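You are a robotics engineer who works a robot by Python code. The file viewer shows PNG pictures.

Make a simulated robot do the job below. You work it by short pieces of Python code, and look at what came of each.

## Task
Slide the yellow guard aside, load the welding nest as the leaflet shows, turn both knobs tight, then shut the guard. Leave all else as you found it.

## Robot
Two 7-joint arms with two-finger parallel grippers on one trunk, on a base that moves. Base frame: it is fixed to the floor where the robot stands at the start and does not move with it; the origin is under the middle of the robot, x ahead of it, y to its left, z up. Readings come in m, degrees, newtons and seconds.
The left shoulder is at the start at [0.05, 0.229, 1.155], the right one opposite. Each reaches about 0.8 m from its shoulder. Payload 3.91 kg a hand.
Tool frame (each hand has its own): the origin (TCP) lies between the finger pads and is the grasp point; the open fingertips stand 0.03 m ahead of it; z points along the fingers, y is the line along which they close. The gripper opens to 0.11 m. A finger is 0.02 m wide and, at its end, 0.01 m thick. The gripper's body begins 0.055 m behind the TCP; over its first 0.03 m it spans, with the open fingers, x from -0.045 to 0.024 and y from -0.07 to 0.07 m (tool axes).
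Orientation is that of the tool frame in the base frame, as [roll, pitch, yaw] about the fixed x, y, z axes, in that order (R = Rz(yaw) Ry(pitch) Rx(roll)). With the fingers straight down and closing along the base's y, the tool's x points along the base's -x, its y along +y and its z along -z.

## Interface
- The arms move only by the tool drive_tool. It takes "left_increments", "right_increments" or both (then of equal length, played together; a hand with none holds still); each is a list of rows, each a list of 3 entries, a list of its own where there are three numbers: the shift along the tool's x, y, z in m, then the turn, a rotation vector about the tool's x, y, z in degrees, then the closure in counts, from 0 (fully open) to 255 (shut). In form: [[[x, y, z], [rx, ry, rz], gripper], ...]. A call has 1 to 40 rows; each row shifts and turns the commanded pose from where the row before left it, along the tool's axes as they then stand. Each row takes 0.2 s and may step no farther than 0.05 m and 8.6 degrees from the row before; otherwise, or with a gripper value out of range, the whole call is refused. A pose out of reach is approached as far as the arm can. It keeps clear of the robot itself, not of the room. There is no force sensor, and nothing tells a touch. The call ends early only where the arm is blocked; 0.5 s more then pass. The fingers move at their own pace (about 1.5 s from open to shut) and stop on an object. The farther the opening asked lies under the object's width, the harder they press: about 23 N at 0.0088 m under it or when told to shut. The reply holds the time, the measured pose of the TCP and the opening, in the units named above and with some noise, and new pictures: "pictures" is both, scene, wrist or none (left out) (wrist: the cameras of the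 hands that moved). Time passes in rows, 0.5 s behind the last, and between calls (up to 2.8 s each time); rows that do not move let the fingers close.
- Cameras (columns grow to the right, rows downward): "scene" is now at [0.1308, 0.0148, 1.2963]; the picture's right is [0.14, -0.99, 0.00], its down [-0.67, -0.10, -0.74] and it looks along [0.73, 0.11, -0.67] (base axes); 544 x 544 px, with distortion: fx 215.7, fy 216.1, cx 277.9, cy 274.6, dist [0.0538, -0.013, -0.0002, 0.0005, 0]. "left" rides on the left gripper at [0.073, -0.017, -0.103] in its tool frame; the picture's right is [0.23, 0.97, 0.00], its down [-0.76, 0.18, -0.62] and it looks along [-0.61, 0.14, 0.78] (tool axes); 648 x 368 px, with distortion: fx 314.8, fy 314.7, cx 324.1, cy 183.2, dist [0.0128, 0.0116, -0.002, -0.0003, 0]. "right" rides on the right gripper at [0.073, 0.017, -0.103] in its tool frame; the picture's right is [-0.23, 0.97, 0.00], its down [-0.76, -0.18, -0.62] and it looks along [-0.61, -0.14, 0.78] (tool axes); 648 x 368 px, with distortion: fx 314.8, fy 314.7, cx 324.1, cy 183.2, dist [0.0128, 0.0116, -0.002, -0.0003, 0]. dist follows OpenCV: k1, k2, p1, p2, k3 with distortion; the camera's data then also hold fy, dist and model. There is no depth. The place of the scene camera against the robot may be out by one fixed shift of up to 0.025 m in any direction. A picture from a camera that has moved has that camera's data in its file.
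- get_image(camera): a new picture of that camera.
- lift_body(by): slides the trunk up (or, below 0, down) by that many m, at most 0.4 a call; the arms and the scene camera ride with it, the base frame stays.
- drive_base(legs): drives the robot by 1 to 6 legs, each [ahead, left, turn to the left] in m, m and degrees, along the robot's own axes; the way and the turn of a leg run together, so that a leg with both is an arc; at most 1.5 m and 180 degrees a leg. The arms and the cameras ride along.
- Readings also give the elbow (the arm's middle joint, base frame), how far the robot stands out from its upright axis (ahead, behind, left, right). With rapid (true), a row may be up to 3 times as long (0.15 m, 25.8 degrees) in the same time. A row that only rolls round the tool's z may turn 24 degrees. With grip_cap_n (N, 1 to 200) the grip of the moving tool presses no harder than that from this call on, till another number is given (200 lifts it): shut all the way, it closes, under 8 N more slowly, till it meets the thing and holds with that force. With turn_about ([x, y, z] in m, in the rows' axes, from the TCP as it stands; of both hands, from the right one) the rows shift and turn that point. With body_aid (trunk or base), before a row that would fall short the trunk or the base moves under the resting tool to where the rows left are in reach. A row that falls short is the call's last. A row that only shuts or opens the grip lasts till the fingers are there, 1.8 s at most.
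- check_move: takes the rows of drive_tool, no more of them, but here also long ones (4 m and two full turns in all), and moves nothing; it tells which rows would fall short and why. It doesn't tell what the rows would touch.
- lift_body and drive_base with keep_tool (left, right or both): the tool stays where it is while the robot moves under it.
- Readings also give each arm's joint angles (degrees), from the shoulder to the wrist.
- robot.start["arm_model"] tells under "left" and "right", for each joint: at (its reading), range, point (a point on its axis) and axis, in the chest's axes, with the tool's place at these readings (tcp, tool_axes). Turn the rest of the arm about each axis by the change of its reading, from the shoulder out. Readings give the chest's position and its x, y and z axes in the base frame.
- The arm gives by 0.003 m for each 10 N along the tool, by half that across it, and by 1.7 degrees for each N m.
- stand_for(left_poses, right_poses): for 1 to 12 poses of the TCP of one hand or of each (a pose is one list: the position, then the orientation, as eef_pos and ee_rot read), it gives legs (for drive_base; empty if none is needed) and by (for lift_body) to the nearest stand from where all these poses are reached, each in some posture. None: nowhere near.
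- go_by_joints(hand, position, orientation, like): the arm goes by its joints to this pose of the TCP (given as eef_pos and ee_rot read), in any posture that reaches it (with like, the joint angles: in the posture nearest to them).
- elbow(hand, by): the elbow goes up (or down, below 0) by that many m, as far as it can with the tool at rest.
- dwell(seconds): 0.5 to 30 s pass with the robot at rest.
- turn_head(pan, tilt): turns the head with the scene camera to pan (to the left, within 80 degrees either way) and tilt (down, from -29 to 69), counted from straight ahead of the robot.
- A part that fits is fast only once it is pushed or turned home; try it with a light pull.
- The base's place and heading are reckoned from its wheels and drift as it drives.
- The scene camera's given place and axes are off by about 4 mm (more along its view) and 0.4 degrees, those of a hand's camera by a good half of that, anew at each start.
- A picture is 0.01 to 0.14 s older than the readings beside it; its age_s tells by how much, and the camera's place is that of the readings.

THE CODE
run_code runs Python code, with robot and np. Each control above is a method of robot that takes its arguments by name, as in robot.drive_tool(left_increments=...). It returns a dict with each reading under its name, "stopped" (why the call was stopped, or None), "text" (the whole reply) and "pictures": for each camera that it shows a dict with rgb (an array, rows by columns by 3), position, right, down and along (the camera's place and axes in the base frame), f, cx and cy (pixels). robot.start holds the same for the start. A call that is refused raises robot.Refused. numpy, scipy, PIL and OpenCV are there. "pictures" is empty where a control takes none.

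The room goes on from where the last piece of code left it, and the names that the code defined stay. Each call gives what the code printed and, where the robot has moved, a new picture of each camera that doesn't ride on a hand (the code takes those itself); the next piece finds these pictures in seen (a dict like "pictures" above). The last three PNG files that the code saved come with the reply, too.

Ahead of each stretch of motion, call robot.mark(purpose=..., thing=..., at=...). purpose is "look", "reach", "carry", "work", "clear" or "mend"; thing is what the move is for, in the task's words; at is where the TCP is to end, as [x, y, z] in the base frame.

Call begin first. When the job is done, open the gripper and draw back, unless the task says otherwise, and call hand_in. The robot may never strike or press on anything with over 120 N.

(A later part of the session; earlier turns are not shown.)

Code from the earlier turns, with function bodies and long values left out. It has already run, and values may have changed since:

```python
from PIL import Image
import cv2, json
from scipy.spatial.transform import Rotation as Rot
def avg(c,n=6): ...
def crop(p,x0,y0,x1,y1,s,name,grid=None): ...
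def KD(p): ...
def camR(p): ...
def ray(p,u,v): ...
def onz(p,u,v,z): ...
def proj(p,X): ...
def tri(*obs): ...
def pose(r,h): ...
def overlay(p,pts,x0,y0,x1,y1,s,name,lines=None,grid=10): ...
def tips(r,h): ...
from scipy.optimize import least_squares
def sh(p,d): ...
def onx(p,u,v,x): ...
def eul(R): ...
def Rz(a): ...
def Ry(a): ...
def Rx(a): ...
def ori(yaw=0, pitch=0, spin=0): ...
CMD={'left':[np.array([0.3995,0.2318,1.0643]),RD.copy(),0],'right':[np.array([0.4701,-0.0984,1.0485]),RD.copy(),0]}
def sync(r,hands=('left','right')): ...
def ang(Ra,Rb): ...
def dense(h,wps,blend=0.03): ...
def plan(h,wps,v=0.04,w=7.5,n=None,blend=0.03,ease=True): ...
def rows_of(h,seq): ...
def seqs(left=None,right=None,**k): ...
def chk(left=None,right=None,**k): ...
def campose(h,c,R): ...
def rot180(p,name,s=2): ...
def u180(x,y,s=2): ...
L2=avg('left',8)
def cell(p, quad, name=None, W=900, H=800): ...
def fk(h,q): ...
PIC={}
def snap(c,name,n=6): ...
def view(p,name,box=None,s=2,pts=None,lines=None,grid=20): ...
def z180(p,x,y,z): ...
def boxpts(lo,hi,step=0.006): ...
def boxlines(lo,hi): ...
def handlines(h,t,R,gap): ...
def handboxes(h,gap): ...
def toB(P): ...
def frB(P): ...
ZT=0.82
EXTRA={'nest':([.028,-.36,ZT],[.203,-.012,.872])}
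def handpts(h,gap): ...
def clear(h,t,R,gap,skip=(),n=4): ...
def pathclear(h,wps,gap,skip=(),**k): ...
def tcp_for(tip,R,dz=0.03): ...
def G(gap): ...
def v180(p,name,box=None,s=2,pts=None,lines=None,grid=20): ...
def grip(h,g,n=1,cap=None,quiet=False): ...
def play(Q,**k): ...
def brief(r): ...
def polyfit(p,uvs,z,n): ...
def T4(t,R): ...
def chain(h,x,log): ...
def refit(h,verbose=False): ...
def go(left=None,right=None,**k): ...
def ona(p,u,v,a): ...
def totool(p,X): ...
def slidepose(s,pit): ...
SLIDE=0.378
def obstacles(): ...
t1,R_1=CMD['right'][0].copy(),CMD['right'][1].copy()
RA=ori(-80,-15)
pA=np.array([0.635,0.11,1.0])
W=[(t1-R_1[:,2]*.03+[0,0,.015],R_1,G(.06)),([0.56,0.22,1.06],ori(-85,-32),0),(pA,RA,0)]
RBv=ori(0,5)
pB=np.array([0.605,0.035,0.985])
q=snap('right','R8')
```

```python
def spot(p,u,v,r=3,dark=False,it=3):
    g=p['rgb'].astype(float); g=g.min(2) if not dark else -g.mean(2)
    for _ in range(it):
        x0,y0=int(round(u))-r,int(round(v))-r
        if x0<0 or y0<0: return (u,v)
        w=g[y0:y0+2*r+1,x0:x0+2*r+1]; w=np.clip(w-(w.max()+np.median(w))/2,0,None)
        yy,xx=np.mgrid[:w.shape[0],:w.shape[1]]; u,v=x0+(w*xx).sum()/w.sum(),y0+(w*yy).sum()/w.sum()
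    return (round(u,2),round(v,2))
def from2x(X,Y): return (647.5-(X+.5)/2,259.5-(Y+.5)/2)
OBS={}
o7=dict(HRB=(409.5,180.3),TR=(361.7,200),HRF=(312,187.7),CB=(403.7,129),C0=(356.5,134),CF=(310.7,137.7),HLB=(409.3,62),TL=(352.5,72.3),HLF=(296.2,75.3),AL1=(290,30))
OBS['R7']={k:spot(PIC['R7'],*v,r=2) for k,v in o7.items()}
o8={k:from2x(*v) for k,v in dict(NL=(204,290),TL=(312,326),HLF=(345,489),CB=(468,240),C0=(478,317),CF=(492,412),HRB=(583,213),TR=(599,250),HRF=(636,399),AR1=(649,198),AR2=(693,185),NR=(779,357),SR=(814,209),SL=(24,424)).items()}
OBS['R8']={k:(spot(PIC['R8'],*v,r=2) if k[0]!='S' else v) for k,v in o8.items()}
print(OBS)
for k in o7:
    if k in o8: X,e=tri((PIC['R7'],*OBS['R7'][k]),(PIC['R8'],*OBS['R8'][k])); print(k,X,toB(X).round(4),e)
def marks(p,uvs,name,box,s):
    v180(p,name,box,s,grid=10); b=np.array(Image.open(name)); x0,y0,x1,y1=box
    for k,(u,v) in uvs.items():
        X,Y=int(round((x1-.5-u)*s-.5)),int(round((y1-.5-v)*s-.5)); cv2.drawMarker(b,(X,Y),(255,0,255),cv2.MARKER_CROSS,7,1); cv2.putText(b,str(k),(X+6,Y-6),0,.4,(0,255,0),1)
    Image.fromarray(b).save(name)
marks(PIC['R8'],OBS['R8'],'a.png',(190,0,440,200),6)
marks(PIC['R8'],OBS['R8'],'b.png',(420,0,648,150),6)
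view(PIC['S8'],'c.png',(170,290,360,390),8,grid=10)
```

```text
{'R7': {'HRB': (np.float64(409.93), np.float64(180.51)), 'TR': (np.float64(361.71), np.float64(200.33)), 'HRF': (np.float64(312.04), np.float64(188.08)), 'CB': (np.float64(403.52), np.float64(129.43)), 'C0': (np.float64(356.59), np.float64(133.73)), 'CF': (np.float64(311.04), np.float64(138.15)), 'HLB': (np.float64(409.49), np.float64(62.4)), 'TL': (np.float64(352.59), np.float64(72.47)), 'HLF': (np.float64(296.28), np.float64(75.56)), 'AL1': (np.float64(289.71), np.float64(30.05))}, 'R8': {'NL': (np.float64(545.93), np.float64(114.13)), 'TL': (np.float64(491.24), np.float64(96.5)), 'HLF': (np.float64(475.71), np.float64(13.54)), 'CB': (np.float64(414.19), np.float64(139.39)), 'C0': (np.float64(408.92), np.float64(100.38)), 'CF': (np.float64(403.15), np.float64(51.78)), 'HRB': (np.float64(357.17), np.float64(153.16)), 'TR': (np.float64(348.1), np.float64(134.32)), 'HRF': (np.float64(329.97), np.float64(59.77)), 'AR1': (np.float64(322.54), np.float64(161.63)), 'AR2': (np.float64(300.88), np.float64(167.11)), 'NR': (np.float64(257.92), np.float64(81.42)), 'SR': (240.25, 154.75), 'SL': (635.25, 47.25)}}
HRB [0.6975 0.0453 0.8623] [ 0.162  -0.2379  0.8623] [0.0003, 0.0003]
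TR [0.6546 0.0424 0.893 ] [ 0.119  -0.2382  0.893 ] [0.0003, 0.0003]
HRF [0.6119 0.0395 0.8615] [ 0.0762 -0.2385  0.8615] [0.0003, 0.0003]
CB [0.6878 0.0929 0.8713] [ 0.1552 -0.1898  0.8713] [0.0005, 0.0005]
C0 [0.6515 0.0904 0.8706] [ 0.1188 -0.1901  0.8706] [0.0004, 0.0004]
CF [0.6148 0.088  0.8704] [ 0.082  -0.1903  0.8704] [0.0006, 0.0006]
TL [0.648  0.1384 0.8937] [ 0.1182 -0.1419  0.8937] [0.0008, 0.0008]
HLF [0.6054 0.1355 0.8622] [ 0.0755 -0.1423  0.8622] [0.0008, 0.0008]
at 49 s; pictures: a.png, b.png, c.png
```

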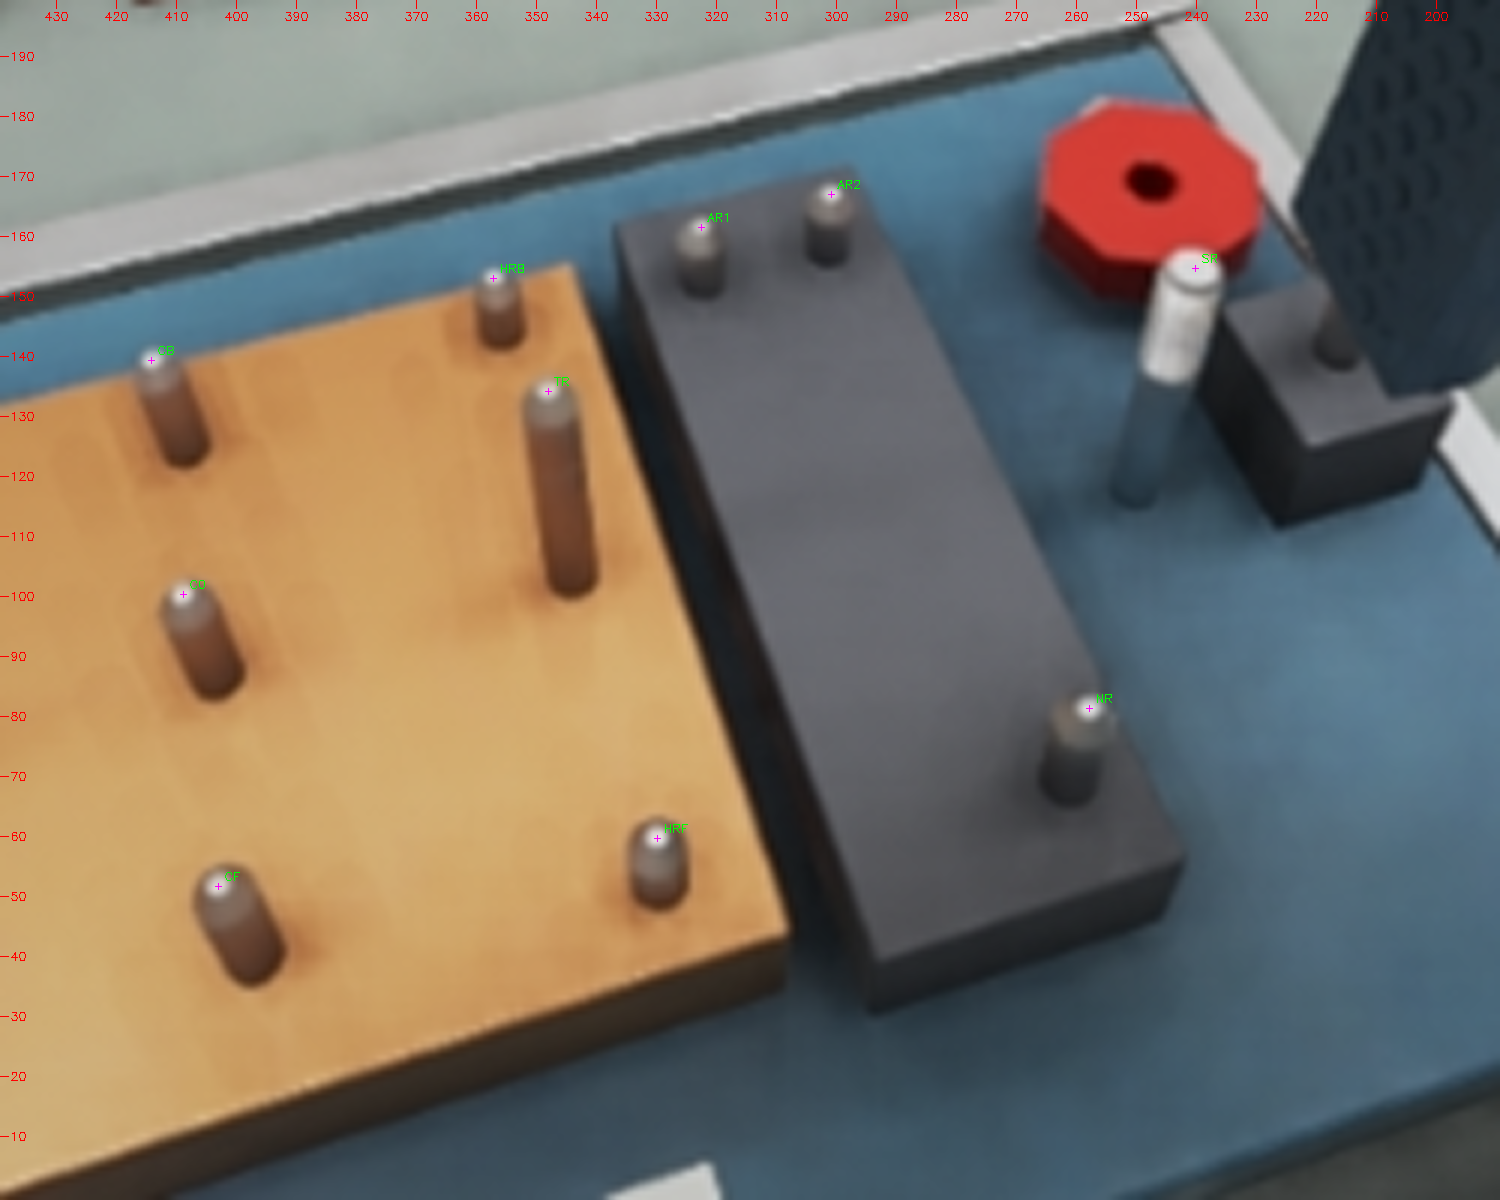

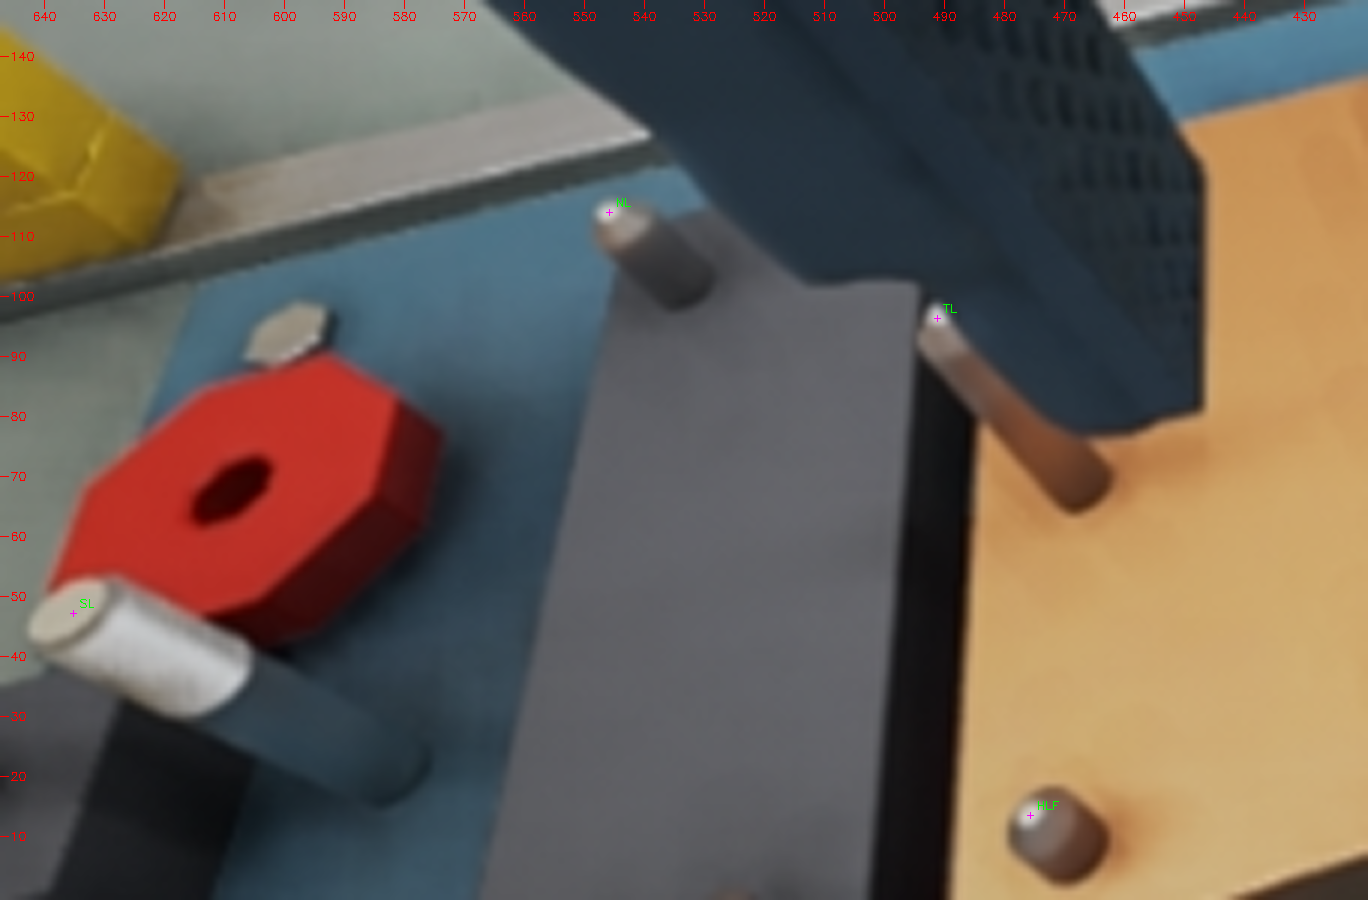

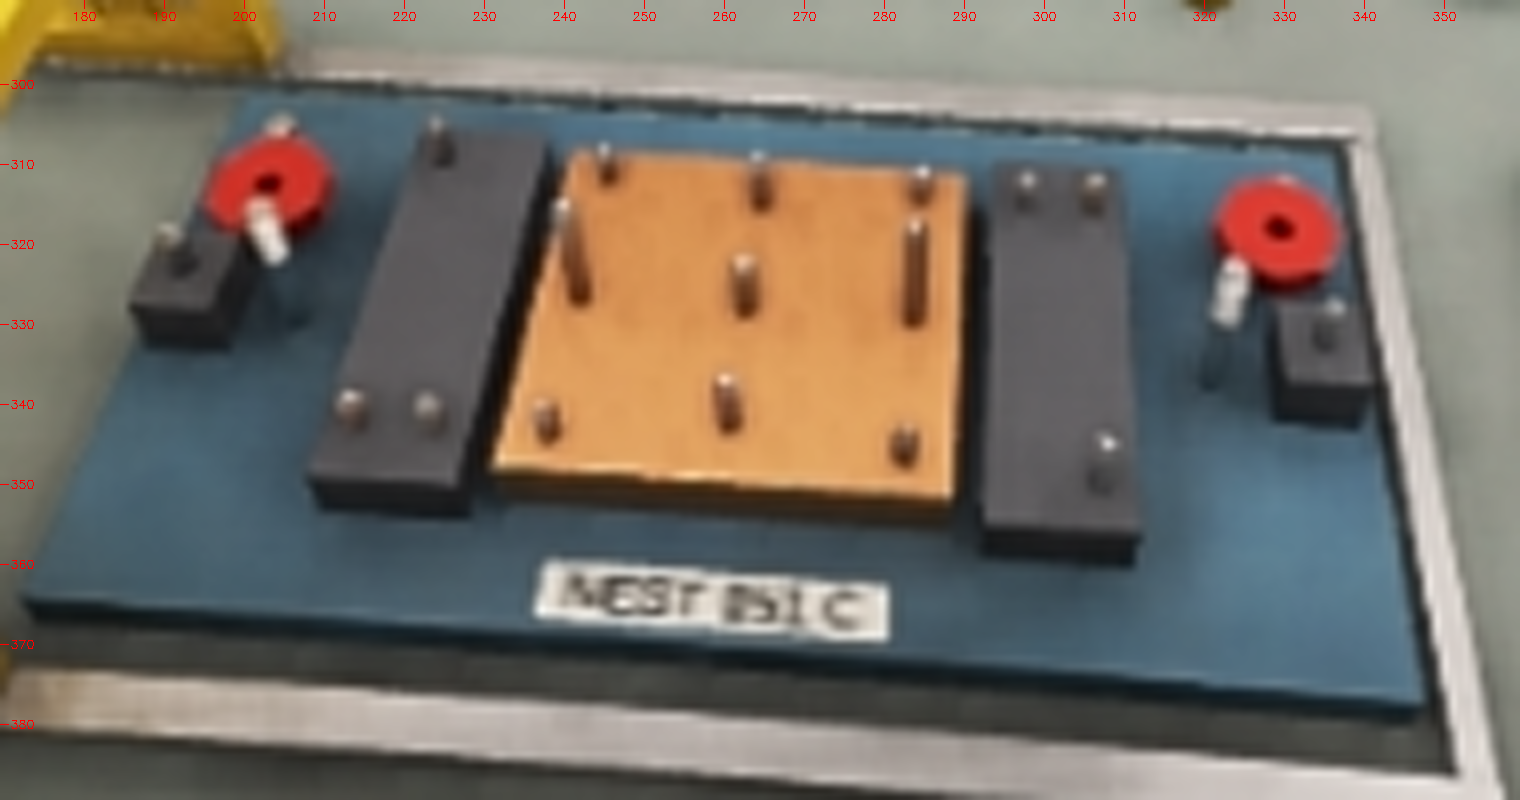

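```python
NP0=dict(x=.6515,y=.0904,yaw=3.75,cA=.0368,hA=.043,hB=.048,aA=.043,aB1=.078,aB2=.098,nA=.046,nB=.098,sB=.132,eB=.16,zc=.8706,zt=.893,zh=.862,za=.863,zn=.866,zs=.885,ze=.866,z0=.85,kA=.053,kB=.056,gA=.057,gB1=.064,gB2=.107,zk=.85)
def nestfeat(n):
    F=dict(C0=(0,0,n['zc']),CF=(-n['cA'],0,n['zc']),CB=(n['cA'],0,n['zc']),TL=(0,n['hB'],n['zt']),TR=(0,-n['hB'],n['zt']),
      HLF=(-n['hA'],n['hB'],n['zh']),HLB=(n['hA'],n['hB'],n['zh']),HRF=(-n['hA'],-n['hB'],n['zh']),HRB=(n['hA'],-n['hB'],n['zh']),
      AL1=(-n['aA'],n['aB1'],n['za']),AL2=(-n['aA'],n['aB2'],n['za']),AR1=(n['aA'],-n['aB1'],n['za']),AR2=(n['aA'],-n['aB2'],n['za']),
      NL=(n['nA'],n['nB'],n['zn']),NR=(-n['nA'],-n['nB'],n['zn']),SL=(0,n['sB'],n['zs']),SR=(0,-n['sB'],n['zs']),EL=(0,n['eB'],n['ze']),ER=(0,-n['eB'],n['ze']))
    for sa,A in((1,'B'),(-1,'F')):
        for sb,B in((1,'L'),(-1,'R')):
            F['k'+B+A]=(sa*n['kA'],sb*n['kB'],n['zk']); F['g'+B+A+'i']=(sa*n['gA'],sb*n['gB1'],n['z0']); F['g'+B+A+'o']=(sa*n['gA'],sb*n['gB2'],n['z0'])
    R=Rz(n['yaw']); return {k:R@np.array(v)+[n['x'],n['y'],0] for k,v in F.items()}
OBS['R7'].update(kRB=(418.5,187.3),kRF=(305,195.5),kLB=(419.7,41.3),kLF=(284,58.5),gRBi=(424.5,194.5),gRFi=(300.5,204),gLBi=(428,27),gLFi=(275,47.3))
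OBS['R8'].update(kRB=(344.3,155.7),kRF=(308,44),gRBi=(337,162),gRBo=(297.5,171.5),gRFi=(293,39.3),gRFo=(242,56.5),SR=(240.6,155.2),SL=(636,47.3))
s8=dict(NL=(224,304.6),HLB=(245,308),CB=(264.3,309.3),HRB=(284.7,311),AR1=(297.8,311.8),AR2=(306.6,312),TL=(239.7,315),TR=(283.8,317.6),C0=(262.3,322),CF=(260,337.2),HLF=(237.2,340),HRF=(282.6,343.6),NR=(308,344.8),AL1=(222.6,339.6),AL2=(213,339),EL=(190.2,318),ER=(336.2,327.6))
OBS['S8']={k:spot(PIC['S8'],*v,r=1,it=1) for k,v in s8.items()}
OBS['S8'].update(SL=(201.8,315.3),SR=(323.8,322.7),kLB=(241,308.2),kRB=(290.2,311.2),kLF=(231,347.8),kRF=(288.3,351.6),gRFi=(292.4,355),gRFo=(311.8,356),gLFo=(208,349.2),gLFi=(226.4,350.3))
MOUNT={c:np.zeros(6) for c in('left','right','scene')}
def cal(p,m=None,extra=None):
    m=MOUNT[p['cam']] if m is None else m
    if extra is not None: m=m+extra
    R=camR(p); q=dict(p); q['position']=np.array(p['position'])+R@m[:3]; R=R@Rot.from_rotvec(m[3:]).as_matrix()
    q['right'],q['down'],q['along']=R.T; return q
FREE={}  # extra free points
NEST=dict(NP0)
def BA(show=True,names=None):
    global NEST
    names=names or list(OBS); keys=list(NP0); fk_=list(FREE)
    x0=np.r_[[NEST[k] for k in keys],MOUNT['left'],MOUNT['right'],MOUNT['scene'],np.zeros(6*len(names)),np.ravel([FREE[k] for k in fk_])]
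    nk=len(keys)
    def res(x,split=False):
        n=dict(zip(keys,x[:nk])); F=nestfeat(n); M=dict(left=x[nk:nk+6],right=x[nk+6:nk+12],scene=x[nk+12:nk+18]); o=nk+18+6*len(names)
        for i,k in enumerate(fk_): F[k]=x[o+3*i:o+3*i+3]
        out=[];sp={}
        for i,nm in enumerate(names):
            p=PIC[nm]; e=x[nk+18+6*i:nk+24+6*i]; ks=list(OBS[nm])
            r=proj(cal(p,M[p['cam']],e),[F[k] for k in ks])-np.array([OBS[nm][k] for k in ks],float)
            sp[nm]=(ks,r,e); out+= [r.ravel()/.4, e/np.r_[[.0003]*3,[np.radians(.1)]*3]]
        for c in M: out.append(M[c]/np.r_[[.004 if c=='scene' else .002]*3,[np.radians(.4 if c=='scene' else .25)]*3])
        out.append([(n[k]-NP0[k])/(5 if k=='yaw' else .02) for k in keys])
        return sp if split else np.concatenate(out)
    f=least_squares(res,x0,x_scale='jac',loss='soft_l1',f_scale=2)
    x=f.x; NEST=dict(zip(keys,x[:nk])); MOUNT.update(left=x[nk:nk+6],right=x[nk+6:nk+12],scene=x[nk+12:nk+18]); o=nk+18+6*len(names)
    for i,k in enumerate(fk_): FREE[k]=x[o+3*i:o+3*i+3]
    if show:
        sd=np.sqrt(np.diag(np.linalg.pinv(f.jac.T@f.jac)))
        print({k:round(float(v),4) for k,v in NEST.items()}); print('sd xyz',sd[[0,1,13]].round(4))
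        for j,c in enumerate(MOUNT): print(c,(MOUNT[c][:3]*1000).round(2),np.degrees(MOUNT[c][3:]).round(2),'sd',(sd[nk+6*j:nk+6*j+3]*1000).round(1))
        for nm,(ks,r,e) in res(x,True).items(): print(nm,'rms %.2f'%np.sqrt((r**2).mean()),(e[:3]*1000).round(1),np.degrees(e[3:]).round(2),{k:v.round(1).tolist() for k,v in zip(ks,r) if np.abs(v).max()>.9})
BA()
F=nestfeat(NEST)
v180(PIC['L6'],'a.png',(40,80,240,220),6,pts=list(F.values()),grid=10)
v180(PIC['L7'],'b.png',(0,110,200,240),6,pts=list(F.values()),grid=10)
v180(PIC['L10'],'c.png',(280,160,400,240),8,pts=list(F.values()),grid=10)
```

```text
{'x': 0.6502, 'y': 0.0893, 'yaw': 3.7906, 'cA': 0.0364, 'hA': 0.0425, 'hB': 0.0477, 'aA': 0.0427, 'aB1': 0.079, 'aB2': 0.0997, 'nA': 0.0456, 'nB': 0.0993, 'sB': 0.1334, 'eB': 0.1624, 'zc': 0.8722, 'zt': 0.8944, 'zh': 0.8638, 'za': 0.8633, 'zn': 0.8702, 'zs': 0.8846, 'ze': 0.8711, 'z0': 0.8495, 'kA': 0.0524, 'kB': 0.0605, 'gA': 0.0582, 'gB1': 0.0694, 'gB2': 0.1089, 'zk': 0.8504}
sd xyz [0.0006 0.0009 0.0031]
left [-0.  0. -0.] [-0.  0.  0.] sd [2. 2. 2.]
right [-0.79  0.26  1.03] [-0.03 -0.09  0.01] sd [0.8 1.6 1.6]
scene [ 0.17  0.97 -2.4 ] [-0.08  0.18  0.22] sd [2.3 2.4 3.3]
R7 rms 0.18 [-0.1  0.2 -0.2] [-0.09 -0.05 -0.03] {}
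R8 rms 0.15 [ 0.1 -0.2  0.3] [0.08 0.03 0.04] {}
S8 rms 0.24 [ 0.  0. -0.] [-0.    0.01  0.01] {}
at 49 s; pictures: a.png, b.png, c.png
```

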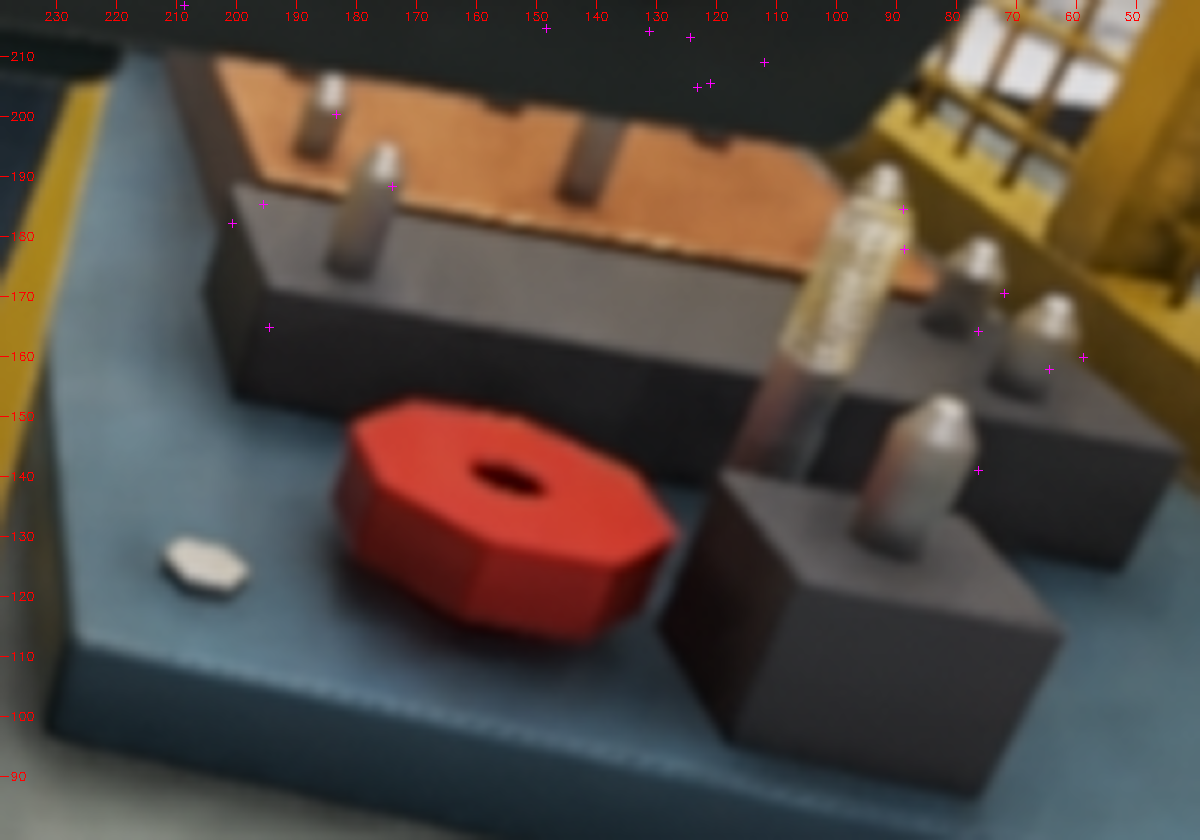

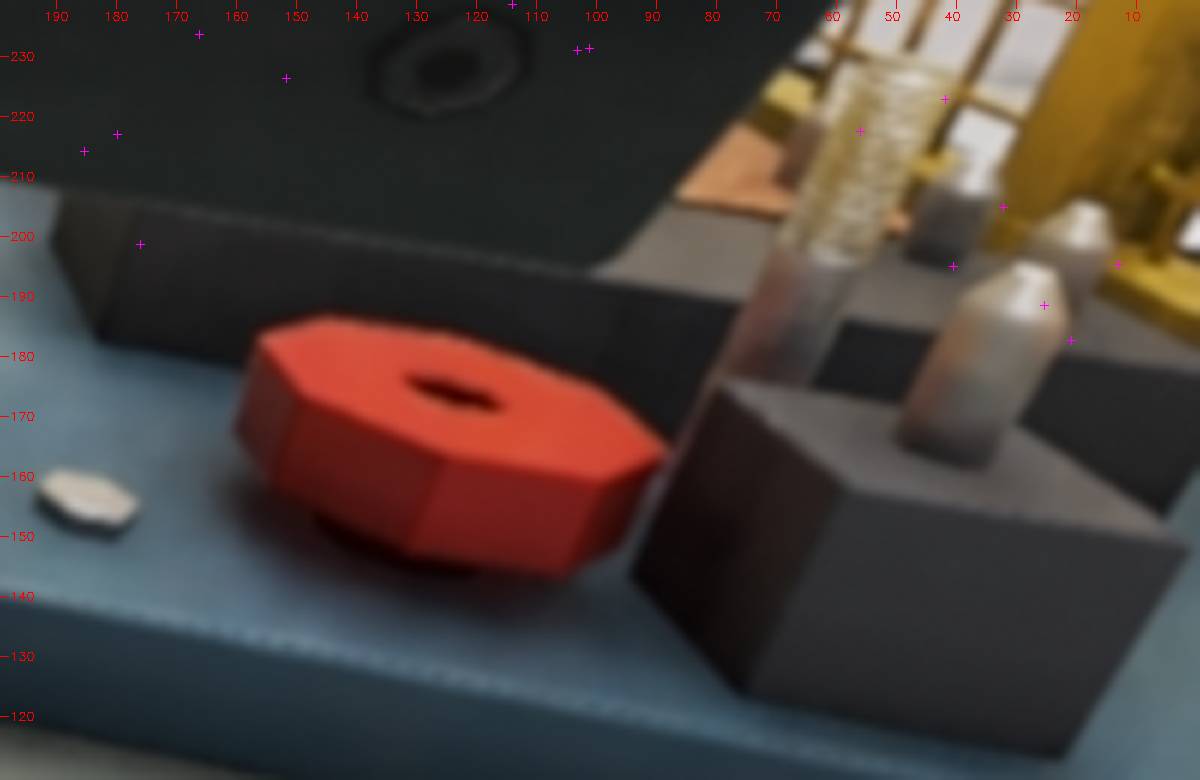

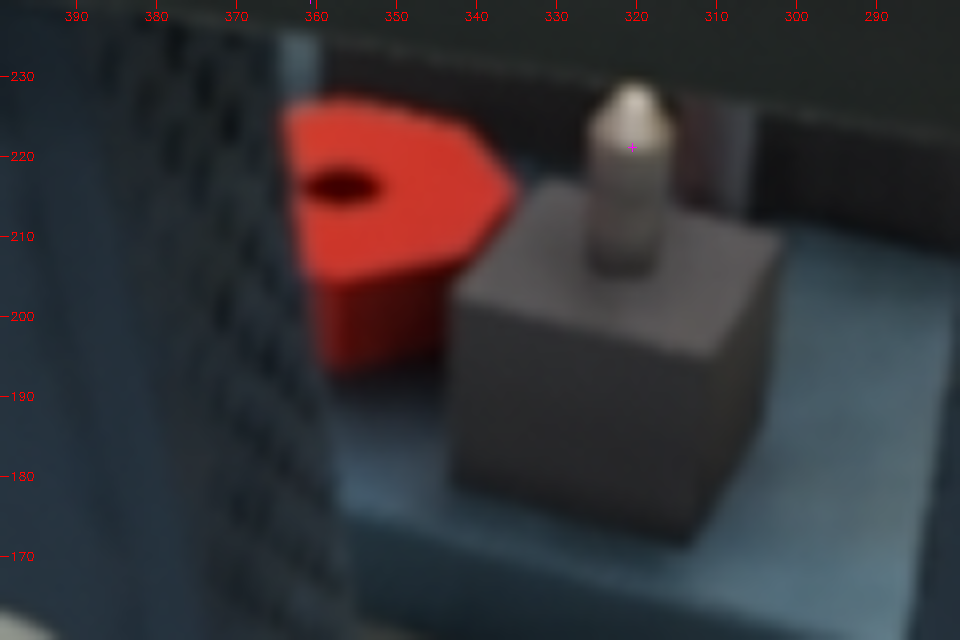

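```python
def bright(name,g=0.6):
    a=np.array(Image.open(name)).astype(float)/255; Image.fromarray((a**g*255).astype(np.uint8)).save(name)
def pair(p,b1,b2,s,name,g=.6):
    v180(p,'t1.png',b1,s,grid=10); v180(p,'t2.png',b2,s,grid=10)
    A,B=[np.array(Image.open(n)) for n in('t1.png','t2.png')]; H=max(len(A),len(B))
    A,B=[np.pad(x,((0,H-len(x)),(0,4),(0,0))) for x in(A,B)]
    Image.fromarray(np.hstack([A,B])).save(name); bright(name,g)
    import os; os.remove('t1.png'); os.remove('t2.png')
pair(PIC['L5'],(410,125,480,190),(160,80,230,145),10,'a.png')
pair(PIC['R8'],(430,65,500,130),(170,120,240,185),10,'b.png')
for nm,L in (('L2',[(125,229),(234,245),(459,277),(541,290)]),('R8',[(96,287),(184,273),(430,236),(552,218)])):
    p=L2 if nm=='L2' else PIC[nm]
    ims=[]
    for u,v in L:
        v180(p,'c.png',(u-22,v-18,u+22,v+18),8,grid=5); ims.append(np.array(Image.open('c.png')))
    if nm=='L2': top=np.hstack(ims)
    else: Image.fromarray(np.vstack([top,np.hstack(ims)])).save('c.png'); bright('c.png',.5)
```

```text
at 49 s; pictures: a.png, b.png, c.png
```

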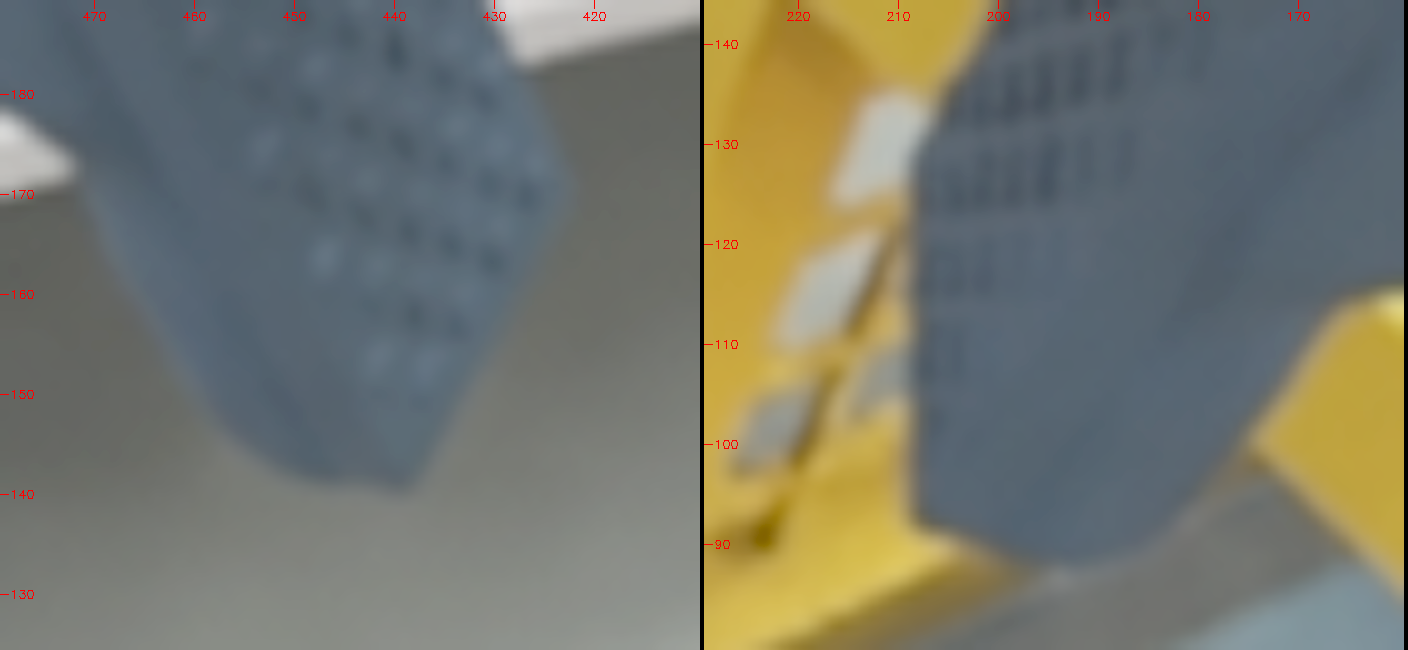

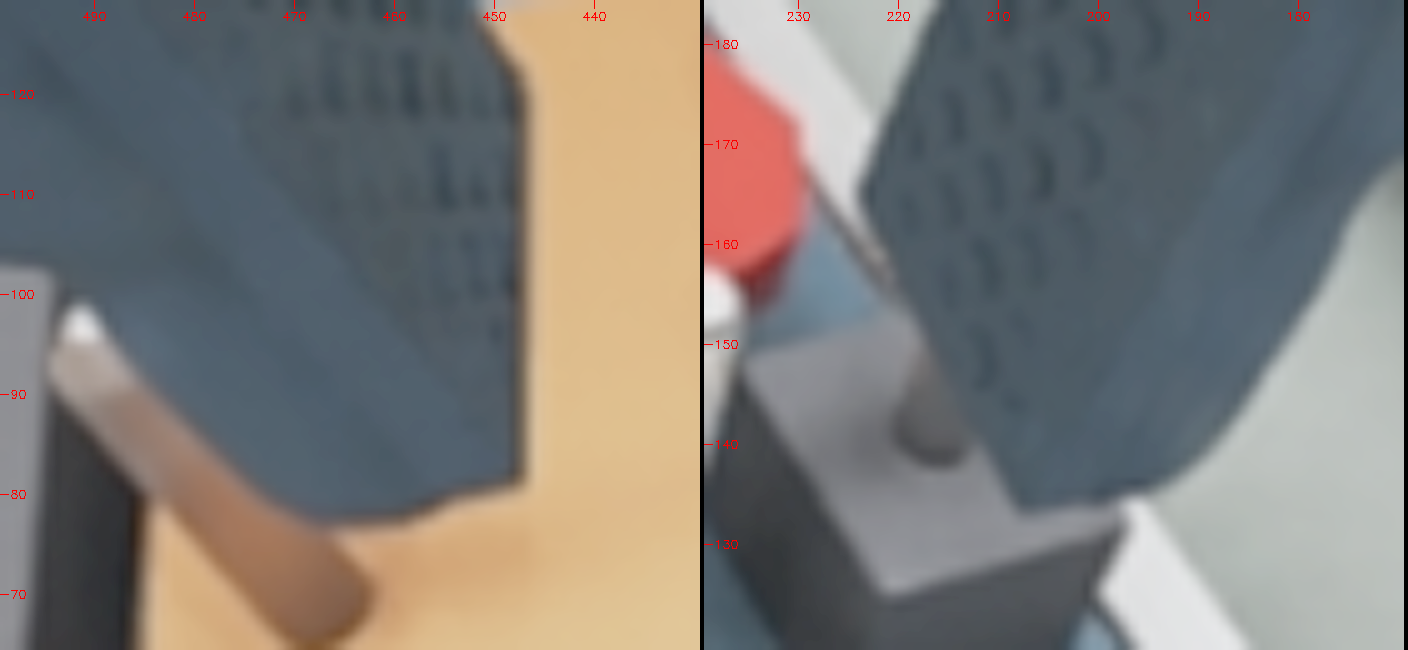

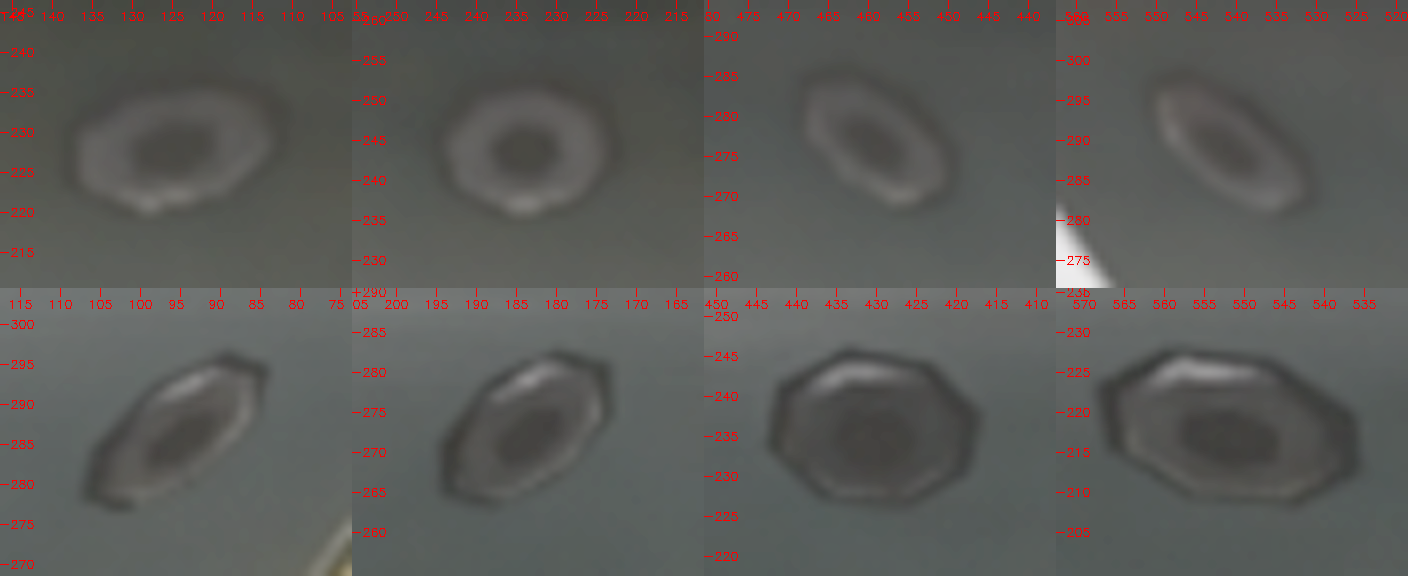

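```python
NOM={}
for h in('left','right'):
    ps=[p for p in PIC.values() if p['cam']==h]
    P_=[];R_=[]
    for p in ps:
        t,R=pose(p['r'],h); P_.append((p['position']-t)@R); R_.append(R.T@camR(p))
    NOM[h]=(np.mean(P_,0),Rot.from_matrix(R_).mean().as_matrix()); print(h,NOM[h][0].round(5),np.std(P_,0).round(5),NOM[h][1].T.round(4),np.std([ang(r,NOM[h][1]) for r in R_]))
def toolcam(h,m=None):
    p0=PIC['L5'] if h=='left' else PIC['R8']; q={k:p0[k] for k in('f','fy','cx','cy','dist','cam')}
    q['position']=NOM[h][0]; q['right'],q['down'],q['along']=NOM[h][1].T; return cal(q,m)
def toolpose(p):
    t,R=NOM[p['cam']]; Rt=camR(p)@R.T; return np.array(p['position'])-Rt@t,Rt
HOB={'left':np.array([(438,140),(421.5,171.3),(208.3,91.7),(208.5,129),(125.3,228.1),(233.8,243.7),(459.4,276.2),(541.2,288.9)]),
     'right':np.array([(446.8,80.7),(446.8,121),(207.7,132.7),(224,165.3),(95.4,285.6),(183.6,271.8),(430.6,234.6),(552,216.3)])}
HP0=dict(fx=.0095,fy=.0555,fz=.03,bx=.022,by1=.044,by2=.022,bz=-.062); HS=dict(fx=.001,fy=.001,fz=.0005,bx=.02,by1=.02,by2=.02,bz=.02)
NP0.update(HP0); NEST.update(HP0)
def handfeat(n): return np.array([(n['fx'],n['fy'],n['fz']),(-n['fx'],n['fy'],n['fz']),(n['fx'],-n['fy'],n['fz']),(-n['fx'],-n['fy'],n['fz']),(n['bx'],-n['by1'],n['bz']),(n['bx'],-n['by2'],n['bz']),(n['bx'],n['by2'],n['bz']),(n['bx'],n['by1'],n['bz'])])
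def BA(show=True,names=None):
    global NEST
    names=names or list(OBS); keys=list(NP0); fk_=list(FREE)
    x0=np.r_[[NEST[k] for k in keys],MOUNT['left'],MOUNT['right'],MOUNT['scene'],np.zeros(6*len(names)),np.ravel([FREE[k] for k in fk_])]
    nk=len(keys)
    def res(x,split=False):
        n=dict(zip(keys,x[:nk])); F=nestfeat(n); M=dict(left=x[nk:nk+6],right=x[nk+6:nk+12],scene=x[nk+12:nk+18]); o=nk+18+6*len(names)
        for i,k in enumerate(fk_): F[k]=x[o+3*i:o+3*i+3]
        out=[];sp={}
        for i,nm in enumerate(names):
            p=PIC[nm]; e=x[nk+18+6*i:nk+24+6*i]; ks=list(OBS[nm])
            r=proj(cal(p,M[p['cam']],e),[F[k] for k in ks])-np.array([OBS[nm][k] for k in ks],float)
            sp[nm]=(ks,r,e); out+= [r.ravel()/.4, e/np.r_[[.0003]*3,[np.radians(.1)]*3]]
        for h in HOB:
            r=proj(toolcam(h,M[h]),handfeat(n))-HOB[h]; sp[h]=(range(8),r,np.zeros(6)); out.append(r.ravel()/.4)
        for c in M: out.append(M[c]/np.r_[[.004 if c=='scene' else .002]*3,[np.radians(.4 if c=='scene' else .25)]*3])
        out.append([(n[k]-NP0[k])/(5 if k=='yaw' else HS.get(k,.02)) for k in keys])
        return sp if split else np.concatenate(out)
    f=least_squares(res,x0,x_scale='jac',loss='soft_l1',f_scale=2)
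    x=f.x; NEST=dict(zip(keys,x[:nk])); MOUNT.update(left=x[nk:nk+6],right=x[nk+6:nk+12],scene=x[nk+12:nk+18]); o=nk+18+6*len(names)
    for i,k in enumerate(fk_): FREE[k]=x[o+3*i:o+3*i+3]
    if show:
        J=f.jac/np.linalg.norm(f.jac,axis=0); sd=np.sqrt(np.diag(np.linalg.pinv(J.T@J)))/np.linalg.norm(f.jac,axis=0)
        print({k:round(float(v),4) for k,v in NEST.items()}); print('sd xyz',sd[[0,1,13]].round(4))
        for j,c in enumerate(MOUNT): print(c,(MOUNT[c][:3]*1000).round(2),np.degrees(MOUNT[c][3:]).round(2),'sd',(sd[nk+6*j:nk+6*j+3]*1000).round(1))
        for nm,(ks,r,e) in res(x,True).items(): print(nm,'rms %.2f'%np.sqrt((r**2).mean()),(e[:3]*1000).round(1),np.degrees(e[3:]).round(2),{k:v.round(1).tolist() for k,v in zip(ks,r) if np.abs(v).max()>.9})
OBS['L6']=dict(HLB=(184,206.3),NL=(174.8,194.8),AL1=(75.3,179),AL2=(63,169.8),EL=(81.5,152.3),gLBi=(200.7,188.7),gLBo=(194.3,171),gLFo=(42.5,144.3),kLB=(195,189.7))
OBS['L7']=dict(EL=(28,194.7),AL2=(18,205.3),kLF=(47,202.5))
OBS['L7'].pop('kLF')
OBS['L10']=dict(EL=(320,228.5))
BA()
```

```text
left [ 0.07319 -0.01671 -0.10345] [0.0008  0.00072 0.00048] [[ 2.266e-01  9.740e-01  2.000e-04]
 [-7.619e-01  1.774e-01 -6.229e-01]
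 [-6.067e-01  1.410e-01  7.823e-01]] 0.05108142874015184
right [ 0.07308  0.01713 -0.1026 ] [0.00079 0.00092 0.00047] [[-2.264e-01  9.740e-01 -1.000e-04]
 [-7.613e-01 -1.770e-01 -6.238e-01]
 [-6.076e-01 -1.411e-01  7.816e-01]] 0.06685624601499653
{'x': 0.6503, 'y': 0.0882, 'yaw': 3.802, 'cA': 0.0358, 'hA': 0.0418, 'hB': 0.0469, 'aA': 0.0418, 'aB1': 0.0777, 'aB2': 0.0979, 'nA': 0.0449, 'nB': 0.0979, 'sB': 0.1314, 'eB': 0.1595, 'zc': 0.876, 'zt': 0.8978, 'zh': 0.8678, 'za': 0.868, 'zn': 0.8739, 'zs': 0.8882, 'ze': 0.8749, 'z0': 0.8535, 'kA': 0.0515, 'kB': 0.0597, 'gA': 0.0572, 'gB1': 0.0683, 'gB2': 0.1073, 'zk': 0.8542, 'fx': 0.0097, 'fy': 0.0553, 'fz': 0.03, 'bx': 0.0236, 'by1': 0.0451, 'by2': 0.0248, 'bz': -0.0632}
sd xyz [0.0004 0.0004 0.0007]
left [-1.13 -0.83 -2.88] [0.01 0.14 0.15] sd [0.3 0.4 1. ]
right [-0.87  2.3   2.09] [-0.01  0.01  0.03] sd [0.2 0.4 1. ]
scene [0.46 0.23 2.43] [-0.03  0.21  0.21] sd [2.2 2.3 1.7]
R7 rms 0.22 [-0.   0.1 -0.2] [-0.07 -0.05 -0.03] {}
R8 rms 0.18 [ 0.  -0.2  0.3] [ 0.08 -0.02  0.01] {}
S8 rms 0.26 [0. 0. 0.] [-0.    0.01  0.01] {}
L6 rms 0.43 [ 0.  -0.  -0.1] [ 0.01 -0.02  0.08] {'kLB': [0.6, 1.1]}
L7 rms 0.05 [0. 0. 0.] [-0.    0.03 -0.01] {}
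L10 rms 0.14 [-0.1  0.1 -0. ] [-0.03 -0.06  0.01] {}
left rms 0.26 [0. 0. 0.] [0. 0. 0.] {}
right rms 0.26 [0. 0. 0.] [0. 0. 0.] {}
at 49 s; pictures: none, as the robot has not moved
```

```python
for nm,p in PIC.items():
    if p['cam']=='scene': continue
    t,R=pose(p['r'],p['cam']); t2,R2=toolpose(p); print(nm,((t2-t)*1000).round(1),np.degrees(Rot.from_matrix(R2@R.T).as_rotvec()).round(2),p['age_s'])
for i in range(4):
    r=robot.get_image(camera='right'); p=r['pictures']['right']; print(p['position'],p['along'],r['clock'],r['right_eef_pos'],r['right_ee_rot'])
```

```text
L5 [ 0.  -0.8 -0.2] [-0.05 -0.1   0.02] 0.127
L6 [-1.4 -0.   0.9] [-0.19  0.05 -0.04] 0.121
L7 [-0.5 -0.5  0.5] [ 0.09  0.04 -0.06] 0.112
L8 [0.7 0.3 0.4] [ 0.12 -0.1   0.16] 0.111
L9 [ 0.4  0.7 -1.1] [ 0.14 -0.12 -0.08] 0.136
L10 [-0.1  0.7 -1.1] [ 0.03  0.04 -0.07] 0.136
L11 [-0.2 -0.4  0.2] [-0.07  0.17  0.12] 0.142
L12 [0.4 0.6 0.2] [0.05 0.17 0.02] 0.13
L13 [-0.7 -1.4  0.4] [-0.06 -0.02 -0.04] 0.133
L14 [-0.3  0.  -0.1] [ 0.01  0.14 -0.01] 0.123
L15 [ 1.1 -0.4  1. ] [-0.09  0.01 -0.06] 0.111
R3 [ 1.5  0.4 -0.5] [0.06 0.07 0.04] 0.141
L16 [-0.2 -0.7  0. ] [ 0.06 -0.18  0.1 ] 0.117
R4 [0.7 0.9 0.6] [-0.08  0.03  0.13] 0.113
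L17 [-0.3  0.6 -0.5] [-0.05 -0.16  0.09] 0.121
L18 [ 0.9  1.8 -0.9] [-0.04 -0.03 -0.1 ] 0.133
R5 [-0.8 -1.1 -1. ] [-0.02  0.01 -0.05] 0.111
L19 [ 0.3 -0.2  0.3] [ 0.03  0.03 -0.1 ] 0.115
R6 [-0.2  0.7 -0.1] [0.14 0.1  0.06] 0.131
R7 [-0.4  0.3 -0.1] [-0.02 -0.26 -0.03] 0.127
R8 [ 0.4 -0.9  1. ] [-0.01 -0.04 -0.1 ] 0.123
Traceback (most recent call last):
  File "code54", line 6, in <module>
    r=robot.get_image(camera='right'); p=r['pictures']['right']; print(p['position'],p['along'],r['clock'],r['right_eef_pos'],r['right_ee_rot'])
                                                                                                ~^^^^^^^^^
KeyError: 'clock'
at 49 s; pictures: none, as the robot has not moved
```

```python
for i in range(4):
    r=robot.get_image(camera='right'); p=r['pictures']['right']; print(p['position'],p['along'],p['right'],list(r.keys())[:6])
print(r['text'])
print(PIC['R8']['position'],PIC['R8']['along'])
for nm,p in PIC.items():
    if p['cam']!='scene': print(nm,p['r']['clock'],p['r']['left_eef_pos'],p['r']['left_ee_rot'],p['r']['right_eef_pos'],p['r']['right_ee_rot'],p['position'])
```

```text
[0.5229 0.0509 1.0812] [ 0.6727 -0.1386 -0.7268] [0.2253 0.974  0.0228] ['stopped', 'text', 'taken', 'pictures']
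[0.5229 0.0509 1.0812] [ 0.6727 -0.1386 -0.7268] [0.2253 0.974  0.0228] ['stopped', 'text', 'taken', 'pictures']
[0.5229 0.0509 1.0812] [ 0.6727 -0.1386 -0.7268] [0.2253 0.974  0.0228] ['stopped', 'text', 'taken', 'pictures']
[0.5229 0.0509 1.0812] [ 0.6727 -0.1386 -0.7268] [0.2253 0.974  0.0228] ['stopped', 'text', 'taken', 'pictures']
taken
[0.5229 0.0509 1.0812] [ 0.6727 -0.1386 -0.7268]
L5 8.9 [0.7158, 0.3709, 1.0099] [179.9, 12.0, 144.6] [0.6526, -0.2989, 1.1024] [-179.9, 0.1, -179.7] [0.63   0.4103 1.0955]
L6 11.2 [0.7777, 0.3549, 0.9024] [179.8, 28.1, 95.1] [0.6526, -0.2988, 1.1026] [-179.9, 0.1, -179.7] [0.7494 0.4664 0.9597]
L7 12.9 [0.7775, 0.3303, 0.8637] [179.9, 28.1, 95.2] [0.6525, -0.2989, 1.1024] [-179.9, 0.1, -179.7] [0.7501 0.441  0.9212]
L8 16.4 [0.8426, 0.0984, 0.9153] [-179.7, 27.9, 93.7] [0.6526, -0.2988, 1.1025] [-179.9, 0.1, -179.7] [0.8195 0.2104 0.9731]
L9 18.3 [0.8453, 0.0966, 0.8648] [-179.7, 28.0, 94.3] [0.6526, -0.2988, 1.1025] [-179.9, 0.1, -179.7] [0.8211 0.2089 0.921 ]
L10 22.0 [0.6022, 0.3433, 0.9036] [179.7, 15.9, 101.7] [0.6526, -0.2988, 1.1025] [-179.9, 0.1, -179.7] [0.5653 0.4372 0.9819]
L11 23.3 [0.6087, 0.3297, 0.8529] [179.9, 23.8, 113.1] [0.6525, -0.2989, 1.1025] [-179.9, 0.1, -179.7] [0.5503 0.4226 0.9182]
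L12 24.3 [0.6083, 0.33, 0.8526] [179.9, 24.3, 113.3] [0.6526, -0.2989, 1.1025] [-179.9, 0.1, -179.7] [0.5501 0.4242 0.9172]
L13 28.6 [0.8376, 0.024, 0.8789] [-179.7, 23.7, 90.0] [0.6526, -0.2988, 1.1025] [-179.9, 0.1, -179.7] [0.8208 0.1313 0.9446]
L14 30.1 [0.8404, 0.0247, 0.8545] [180.0, 24.2, 90.3] [0.6526, -0.2988, 1.1025] [-179.9, 0.1, -179.7] [0.823  0.1338 0.9188]
L15 34.9 [0.4904, 0.3484, 0.8969] [179.9, 12.2, 102.0] [0.5549, -0.0687, 1.0656] [-179.7, -20.2, 93.2] [0.4557 0.436  0.9834]
R3 34.9 [0.4904, 0.3484, 0.8969] [179.9, 12.2, 102.0] [0.5549, -0.0687, 1.0656] [-179.7, -20.2, 93.2] [ 0.5723 -0.0343  1.1866]
L16 36.1 [0.4942, 0.3355, 0.8519] [-179.8, 12.2, 103.5] [0.5568, -0.0506, 1.0132] [-179.6, -20.3, 93.1] [0.4559 0.4217 0.9376]
R4 36.1 [0.4942, 0.3355, 0.8519] [-179.8, 12.2, 103.5] [0.5568, -0.0506, 1.0132] [-179.6, -20.3, 93.1] [ 0.5735 -0.0156  1.1352]
L17 37.0 [0.4928, 0.3355, 0.8541] [-179.9, 12.2, 103.5] [0.5543, -0.0505, 1.0147] [-179.8, -20.3, 93.5] [0.4542 0.4231 0.9391]
L18 39.8 [0.5976, 0.5792, 1.0982] [-179.7, 12.2, 102.0] [0.5543, -0.0505, 1.0147] [-180.0, -20.3, 93.6] [0.5634 0.6691 1.183 ]
R5 43.0 [0.5973, 0.5787, 1.0985] [-179.8, 12.1, 102.0] [0.5309, 0.3123, 1.0123] [-179.8, -45.5, 93.6] [0.5489 0.2905 1.1353]
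L19 43.0 [0.5973, 0.5787, 1.0985] [-179.8, 12.1, 102.0] [0.5309, 0.3123, 1.0123] [-179.8, -45.5, 93.6] [0.5624 0.6663 1.1847]
R6 43.9 [0.5974, 0.5783, 1.0985] [-179.8, 12.1, 102.0] [0.5291, 0.3266, 1.0117] [179.9, -46.4, 93.7] [0.5476 0.3042 1.1352]
R7 46.6 [0.5983, 0.5801, 1.0981] [-179.7, 12.1, 102.0] [0.6347, 0.1089, 0.9986] [-179.7, -15.4, 99.9] [0.6438 0.1549 1.1168]
R8 49.5 [0.5983, 0.58, 1.0981] [-179.7, 12.1, 102.0] [0.6042, 0.035, 0.9842] [179.8, 4.9, -179.9] [0.5229 0.0509 1.0812]
at 49 s; pictures: none, as the robot has not moved
```

```python
def fromreading(p):
    h=p['cam']; t,R=pose(p['r'],h); q=dict(p); q['position']=t+R@NOM[h][0]; q['right'],q['down'],q['along']=(R@NOM[h][1]).T; return q
def track(a,b,pts):
    g=[cv2.cvtColor(x['rgb'],cv2.COLOR_RGB2GRAY) for x in(a,b)]; out=[]
    for u,v in pts:
        T_=g[0][v-9:v+10,u-9:u+10].astype(np.float32); I=g[1][v-16:v+17,u-16:u+17].astype(np.float32)
        I=cv2.resize(I,None,fx=5,fy=5,interpolation=cv2.INTER_CUBIC); T_=cv2.resize(T_,None,fx=5,fy=5,interpolation=cv2.INTER_CUBIC)
        m=cv2.matchTemplate(I,T_,cv2.TM_CCOEFF_NORMED); y,x=np.unravel_index(m.argmax(),m.shape); out.append((x/5-7,y/5-7))
    return np.array(out)
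for A,B,pts in(('L11','L12',[(178,134,.82),(112,113,.826),(143,124,.826),(434,226,.826)]),('L16','L17',[(176,100,.75),(200,140,.55)]),('L18','L19',[(531,245,1.01),(610,209,1.02),(612,170,.98),(576,195,.99)]),('R5','R6',[(530,150,.96),(450,100,.96)])):
    a,b=PIC[A],PIC[B]; uv=[(u,v) for u,v,z in pts]; print(A,B,'seen',track(a,b,uv).round(1).tolist())
    for nm,f_ in(('camera',lambda p:p),('reading',fromreading)):
        print('  ',nm,[(proj(f_(b),onz(f_(a),u,v,z))[0]-(u,v)).round(1).tolist() for u,v,z in pts])
```

```text
L11 L12 seen [[0.6, 0.2], [0.8, 0.4], [0.6, 0.4], [0.6, -0.4]]
   camera [[-1.3, 0.5], [-1.2, 0.9], [-1.3, 0.8], [-1.9, -0.3]]
   reading [[0.2, -0.3], [0.2, -0.1], [0.2, -0.1], [-0.5, -0.5]]
L16 L17 seen [[0.2, -0.2], [0.2, -0.6]]
   camera [[2.6, 0.5], [0.9, -0.3]]
   reading [[2.7, -1.0], [0.8, -0.6]]
L18 L19 seen [[-1.4, 0.2], [-2.2, 0.0], [-2.4, 0.2], [-2.0, 0.2]]
   camera [[2.0, -1.7], [2.7, -2.5], [2.3, -2.3], [2.2, -2.1]]
   reading [[0.1, -0.4], [0.1, -0.7], [-0.1, -0.6], [0.0, -0.6]]
R5 R6 seen [[1.0, 0.8], [-1.4, 1.6]]
   camera [[8.0, 32.4], [6.2, 30.3]]
   reading [[9.2, 28.0], [7.0, 26.1]]
at 49 s; pictures: none, as the robot has not moved
```

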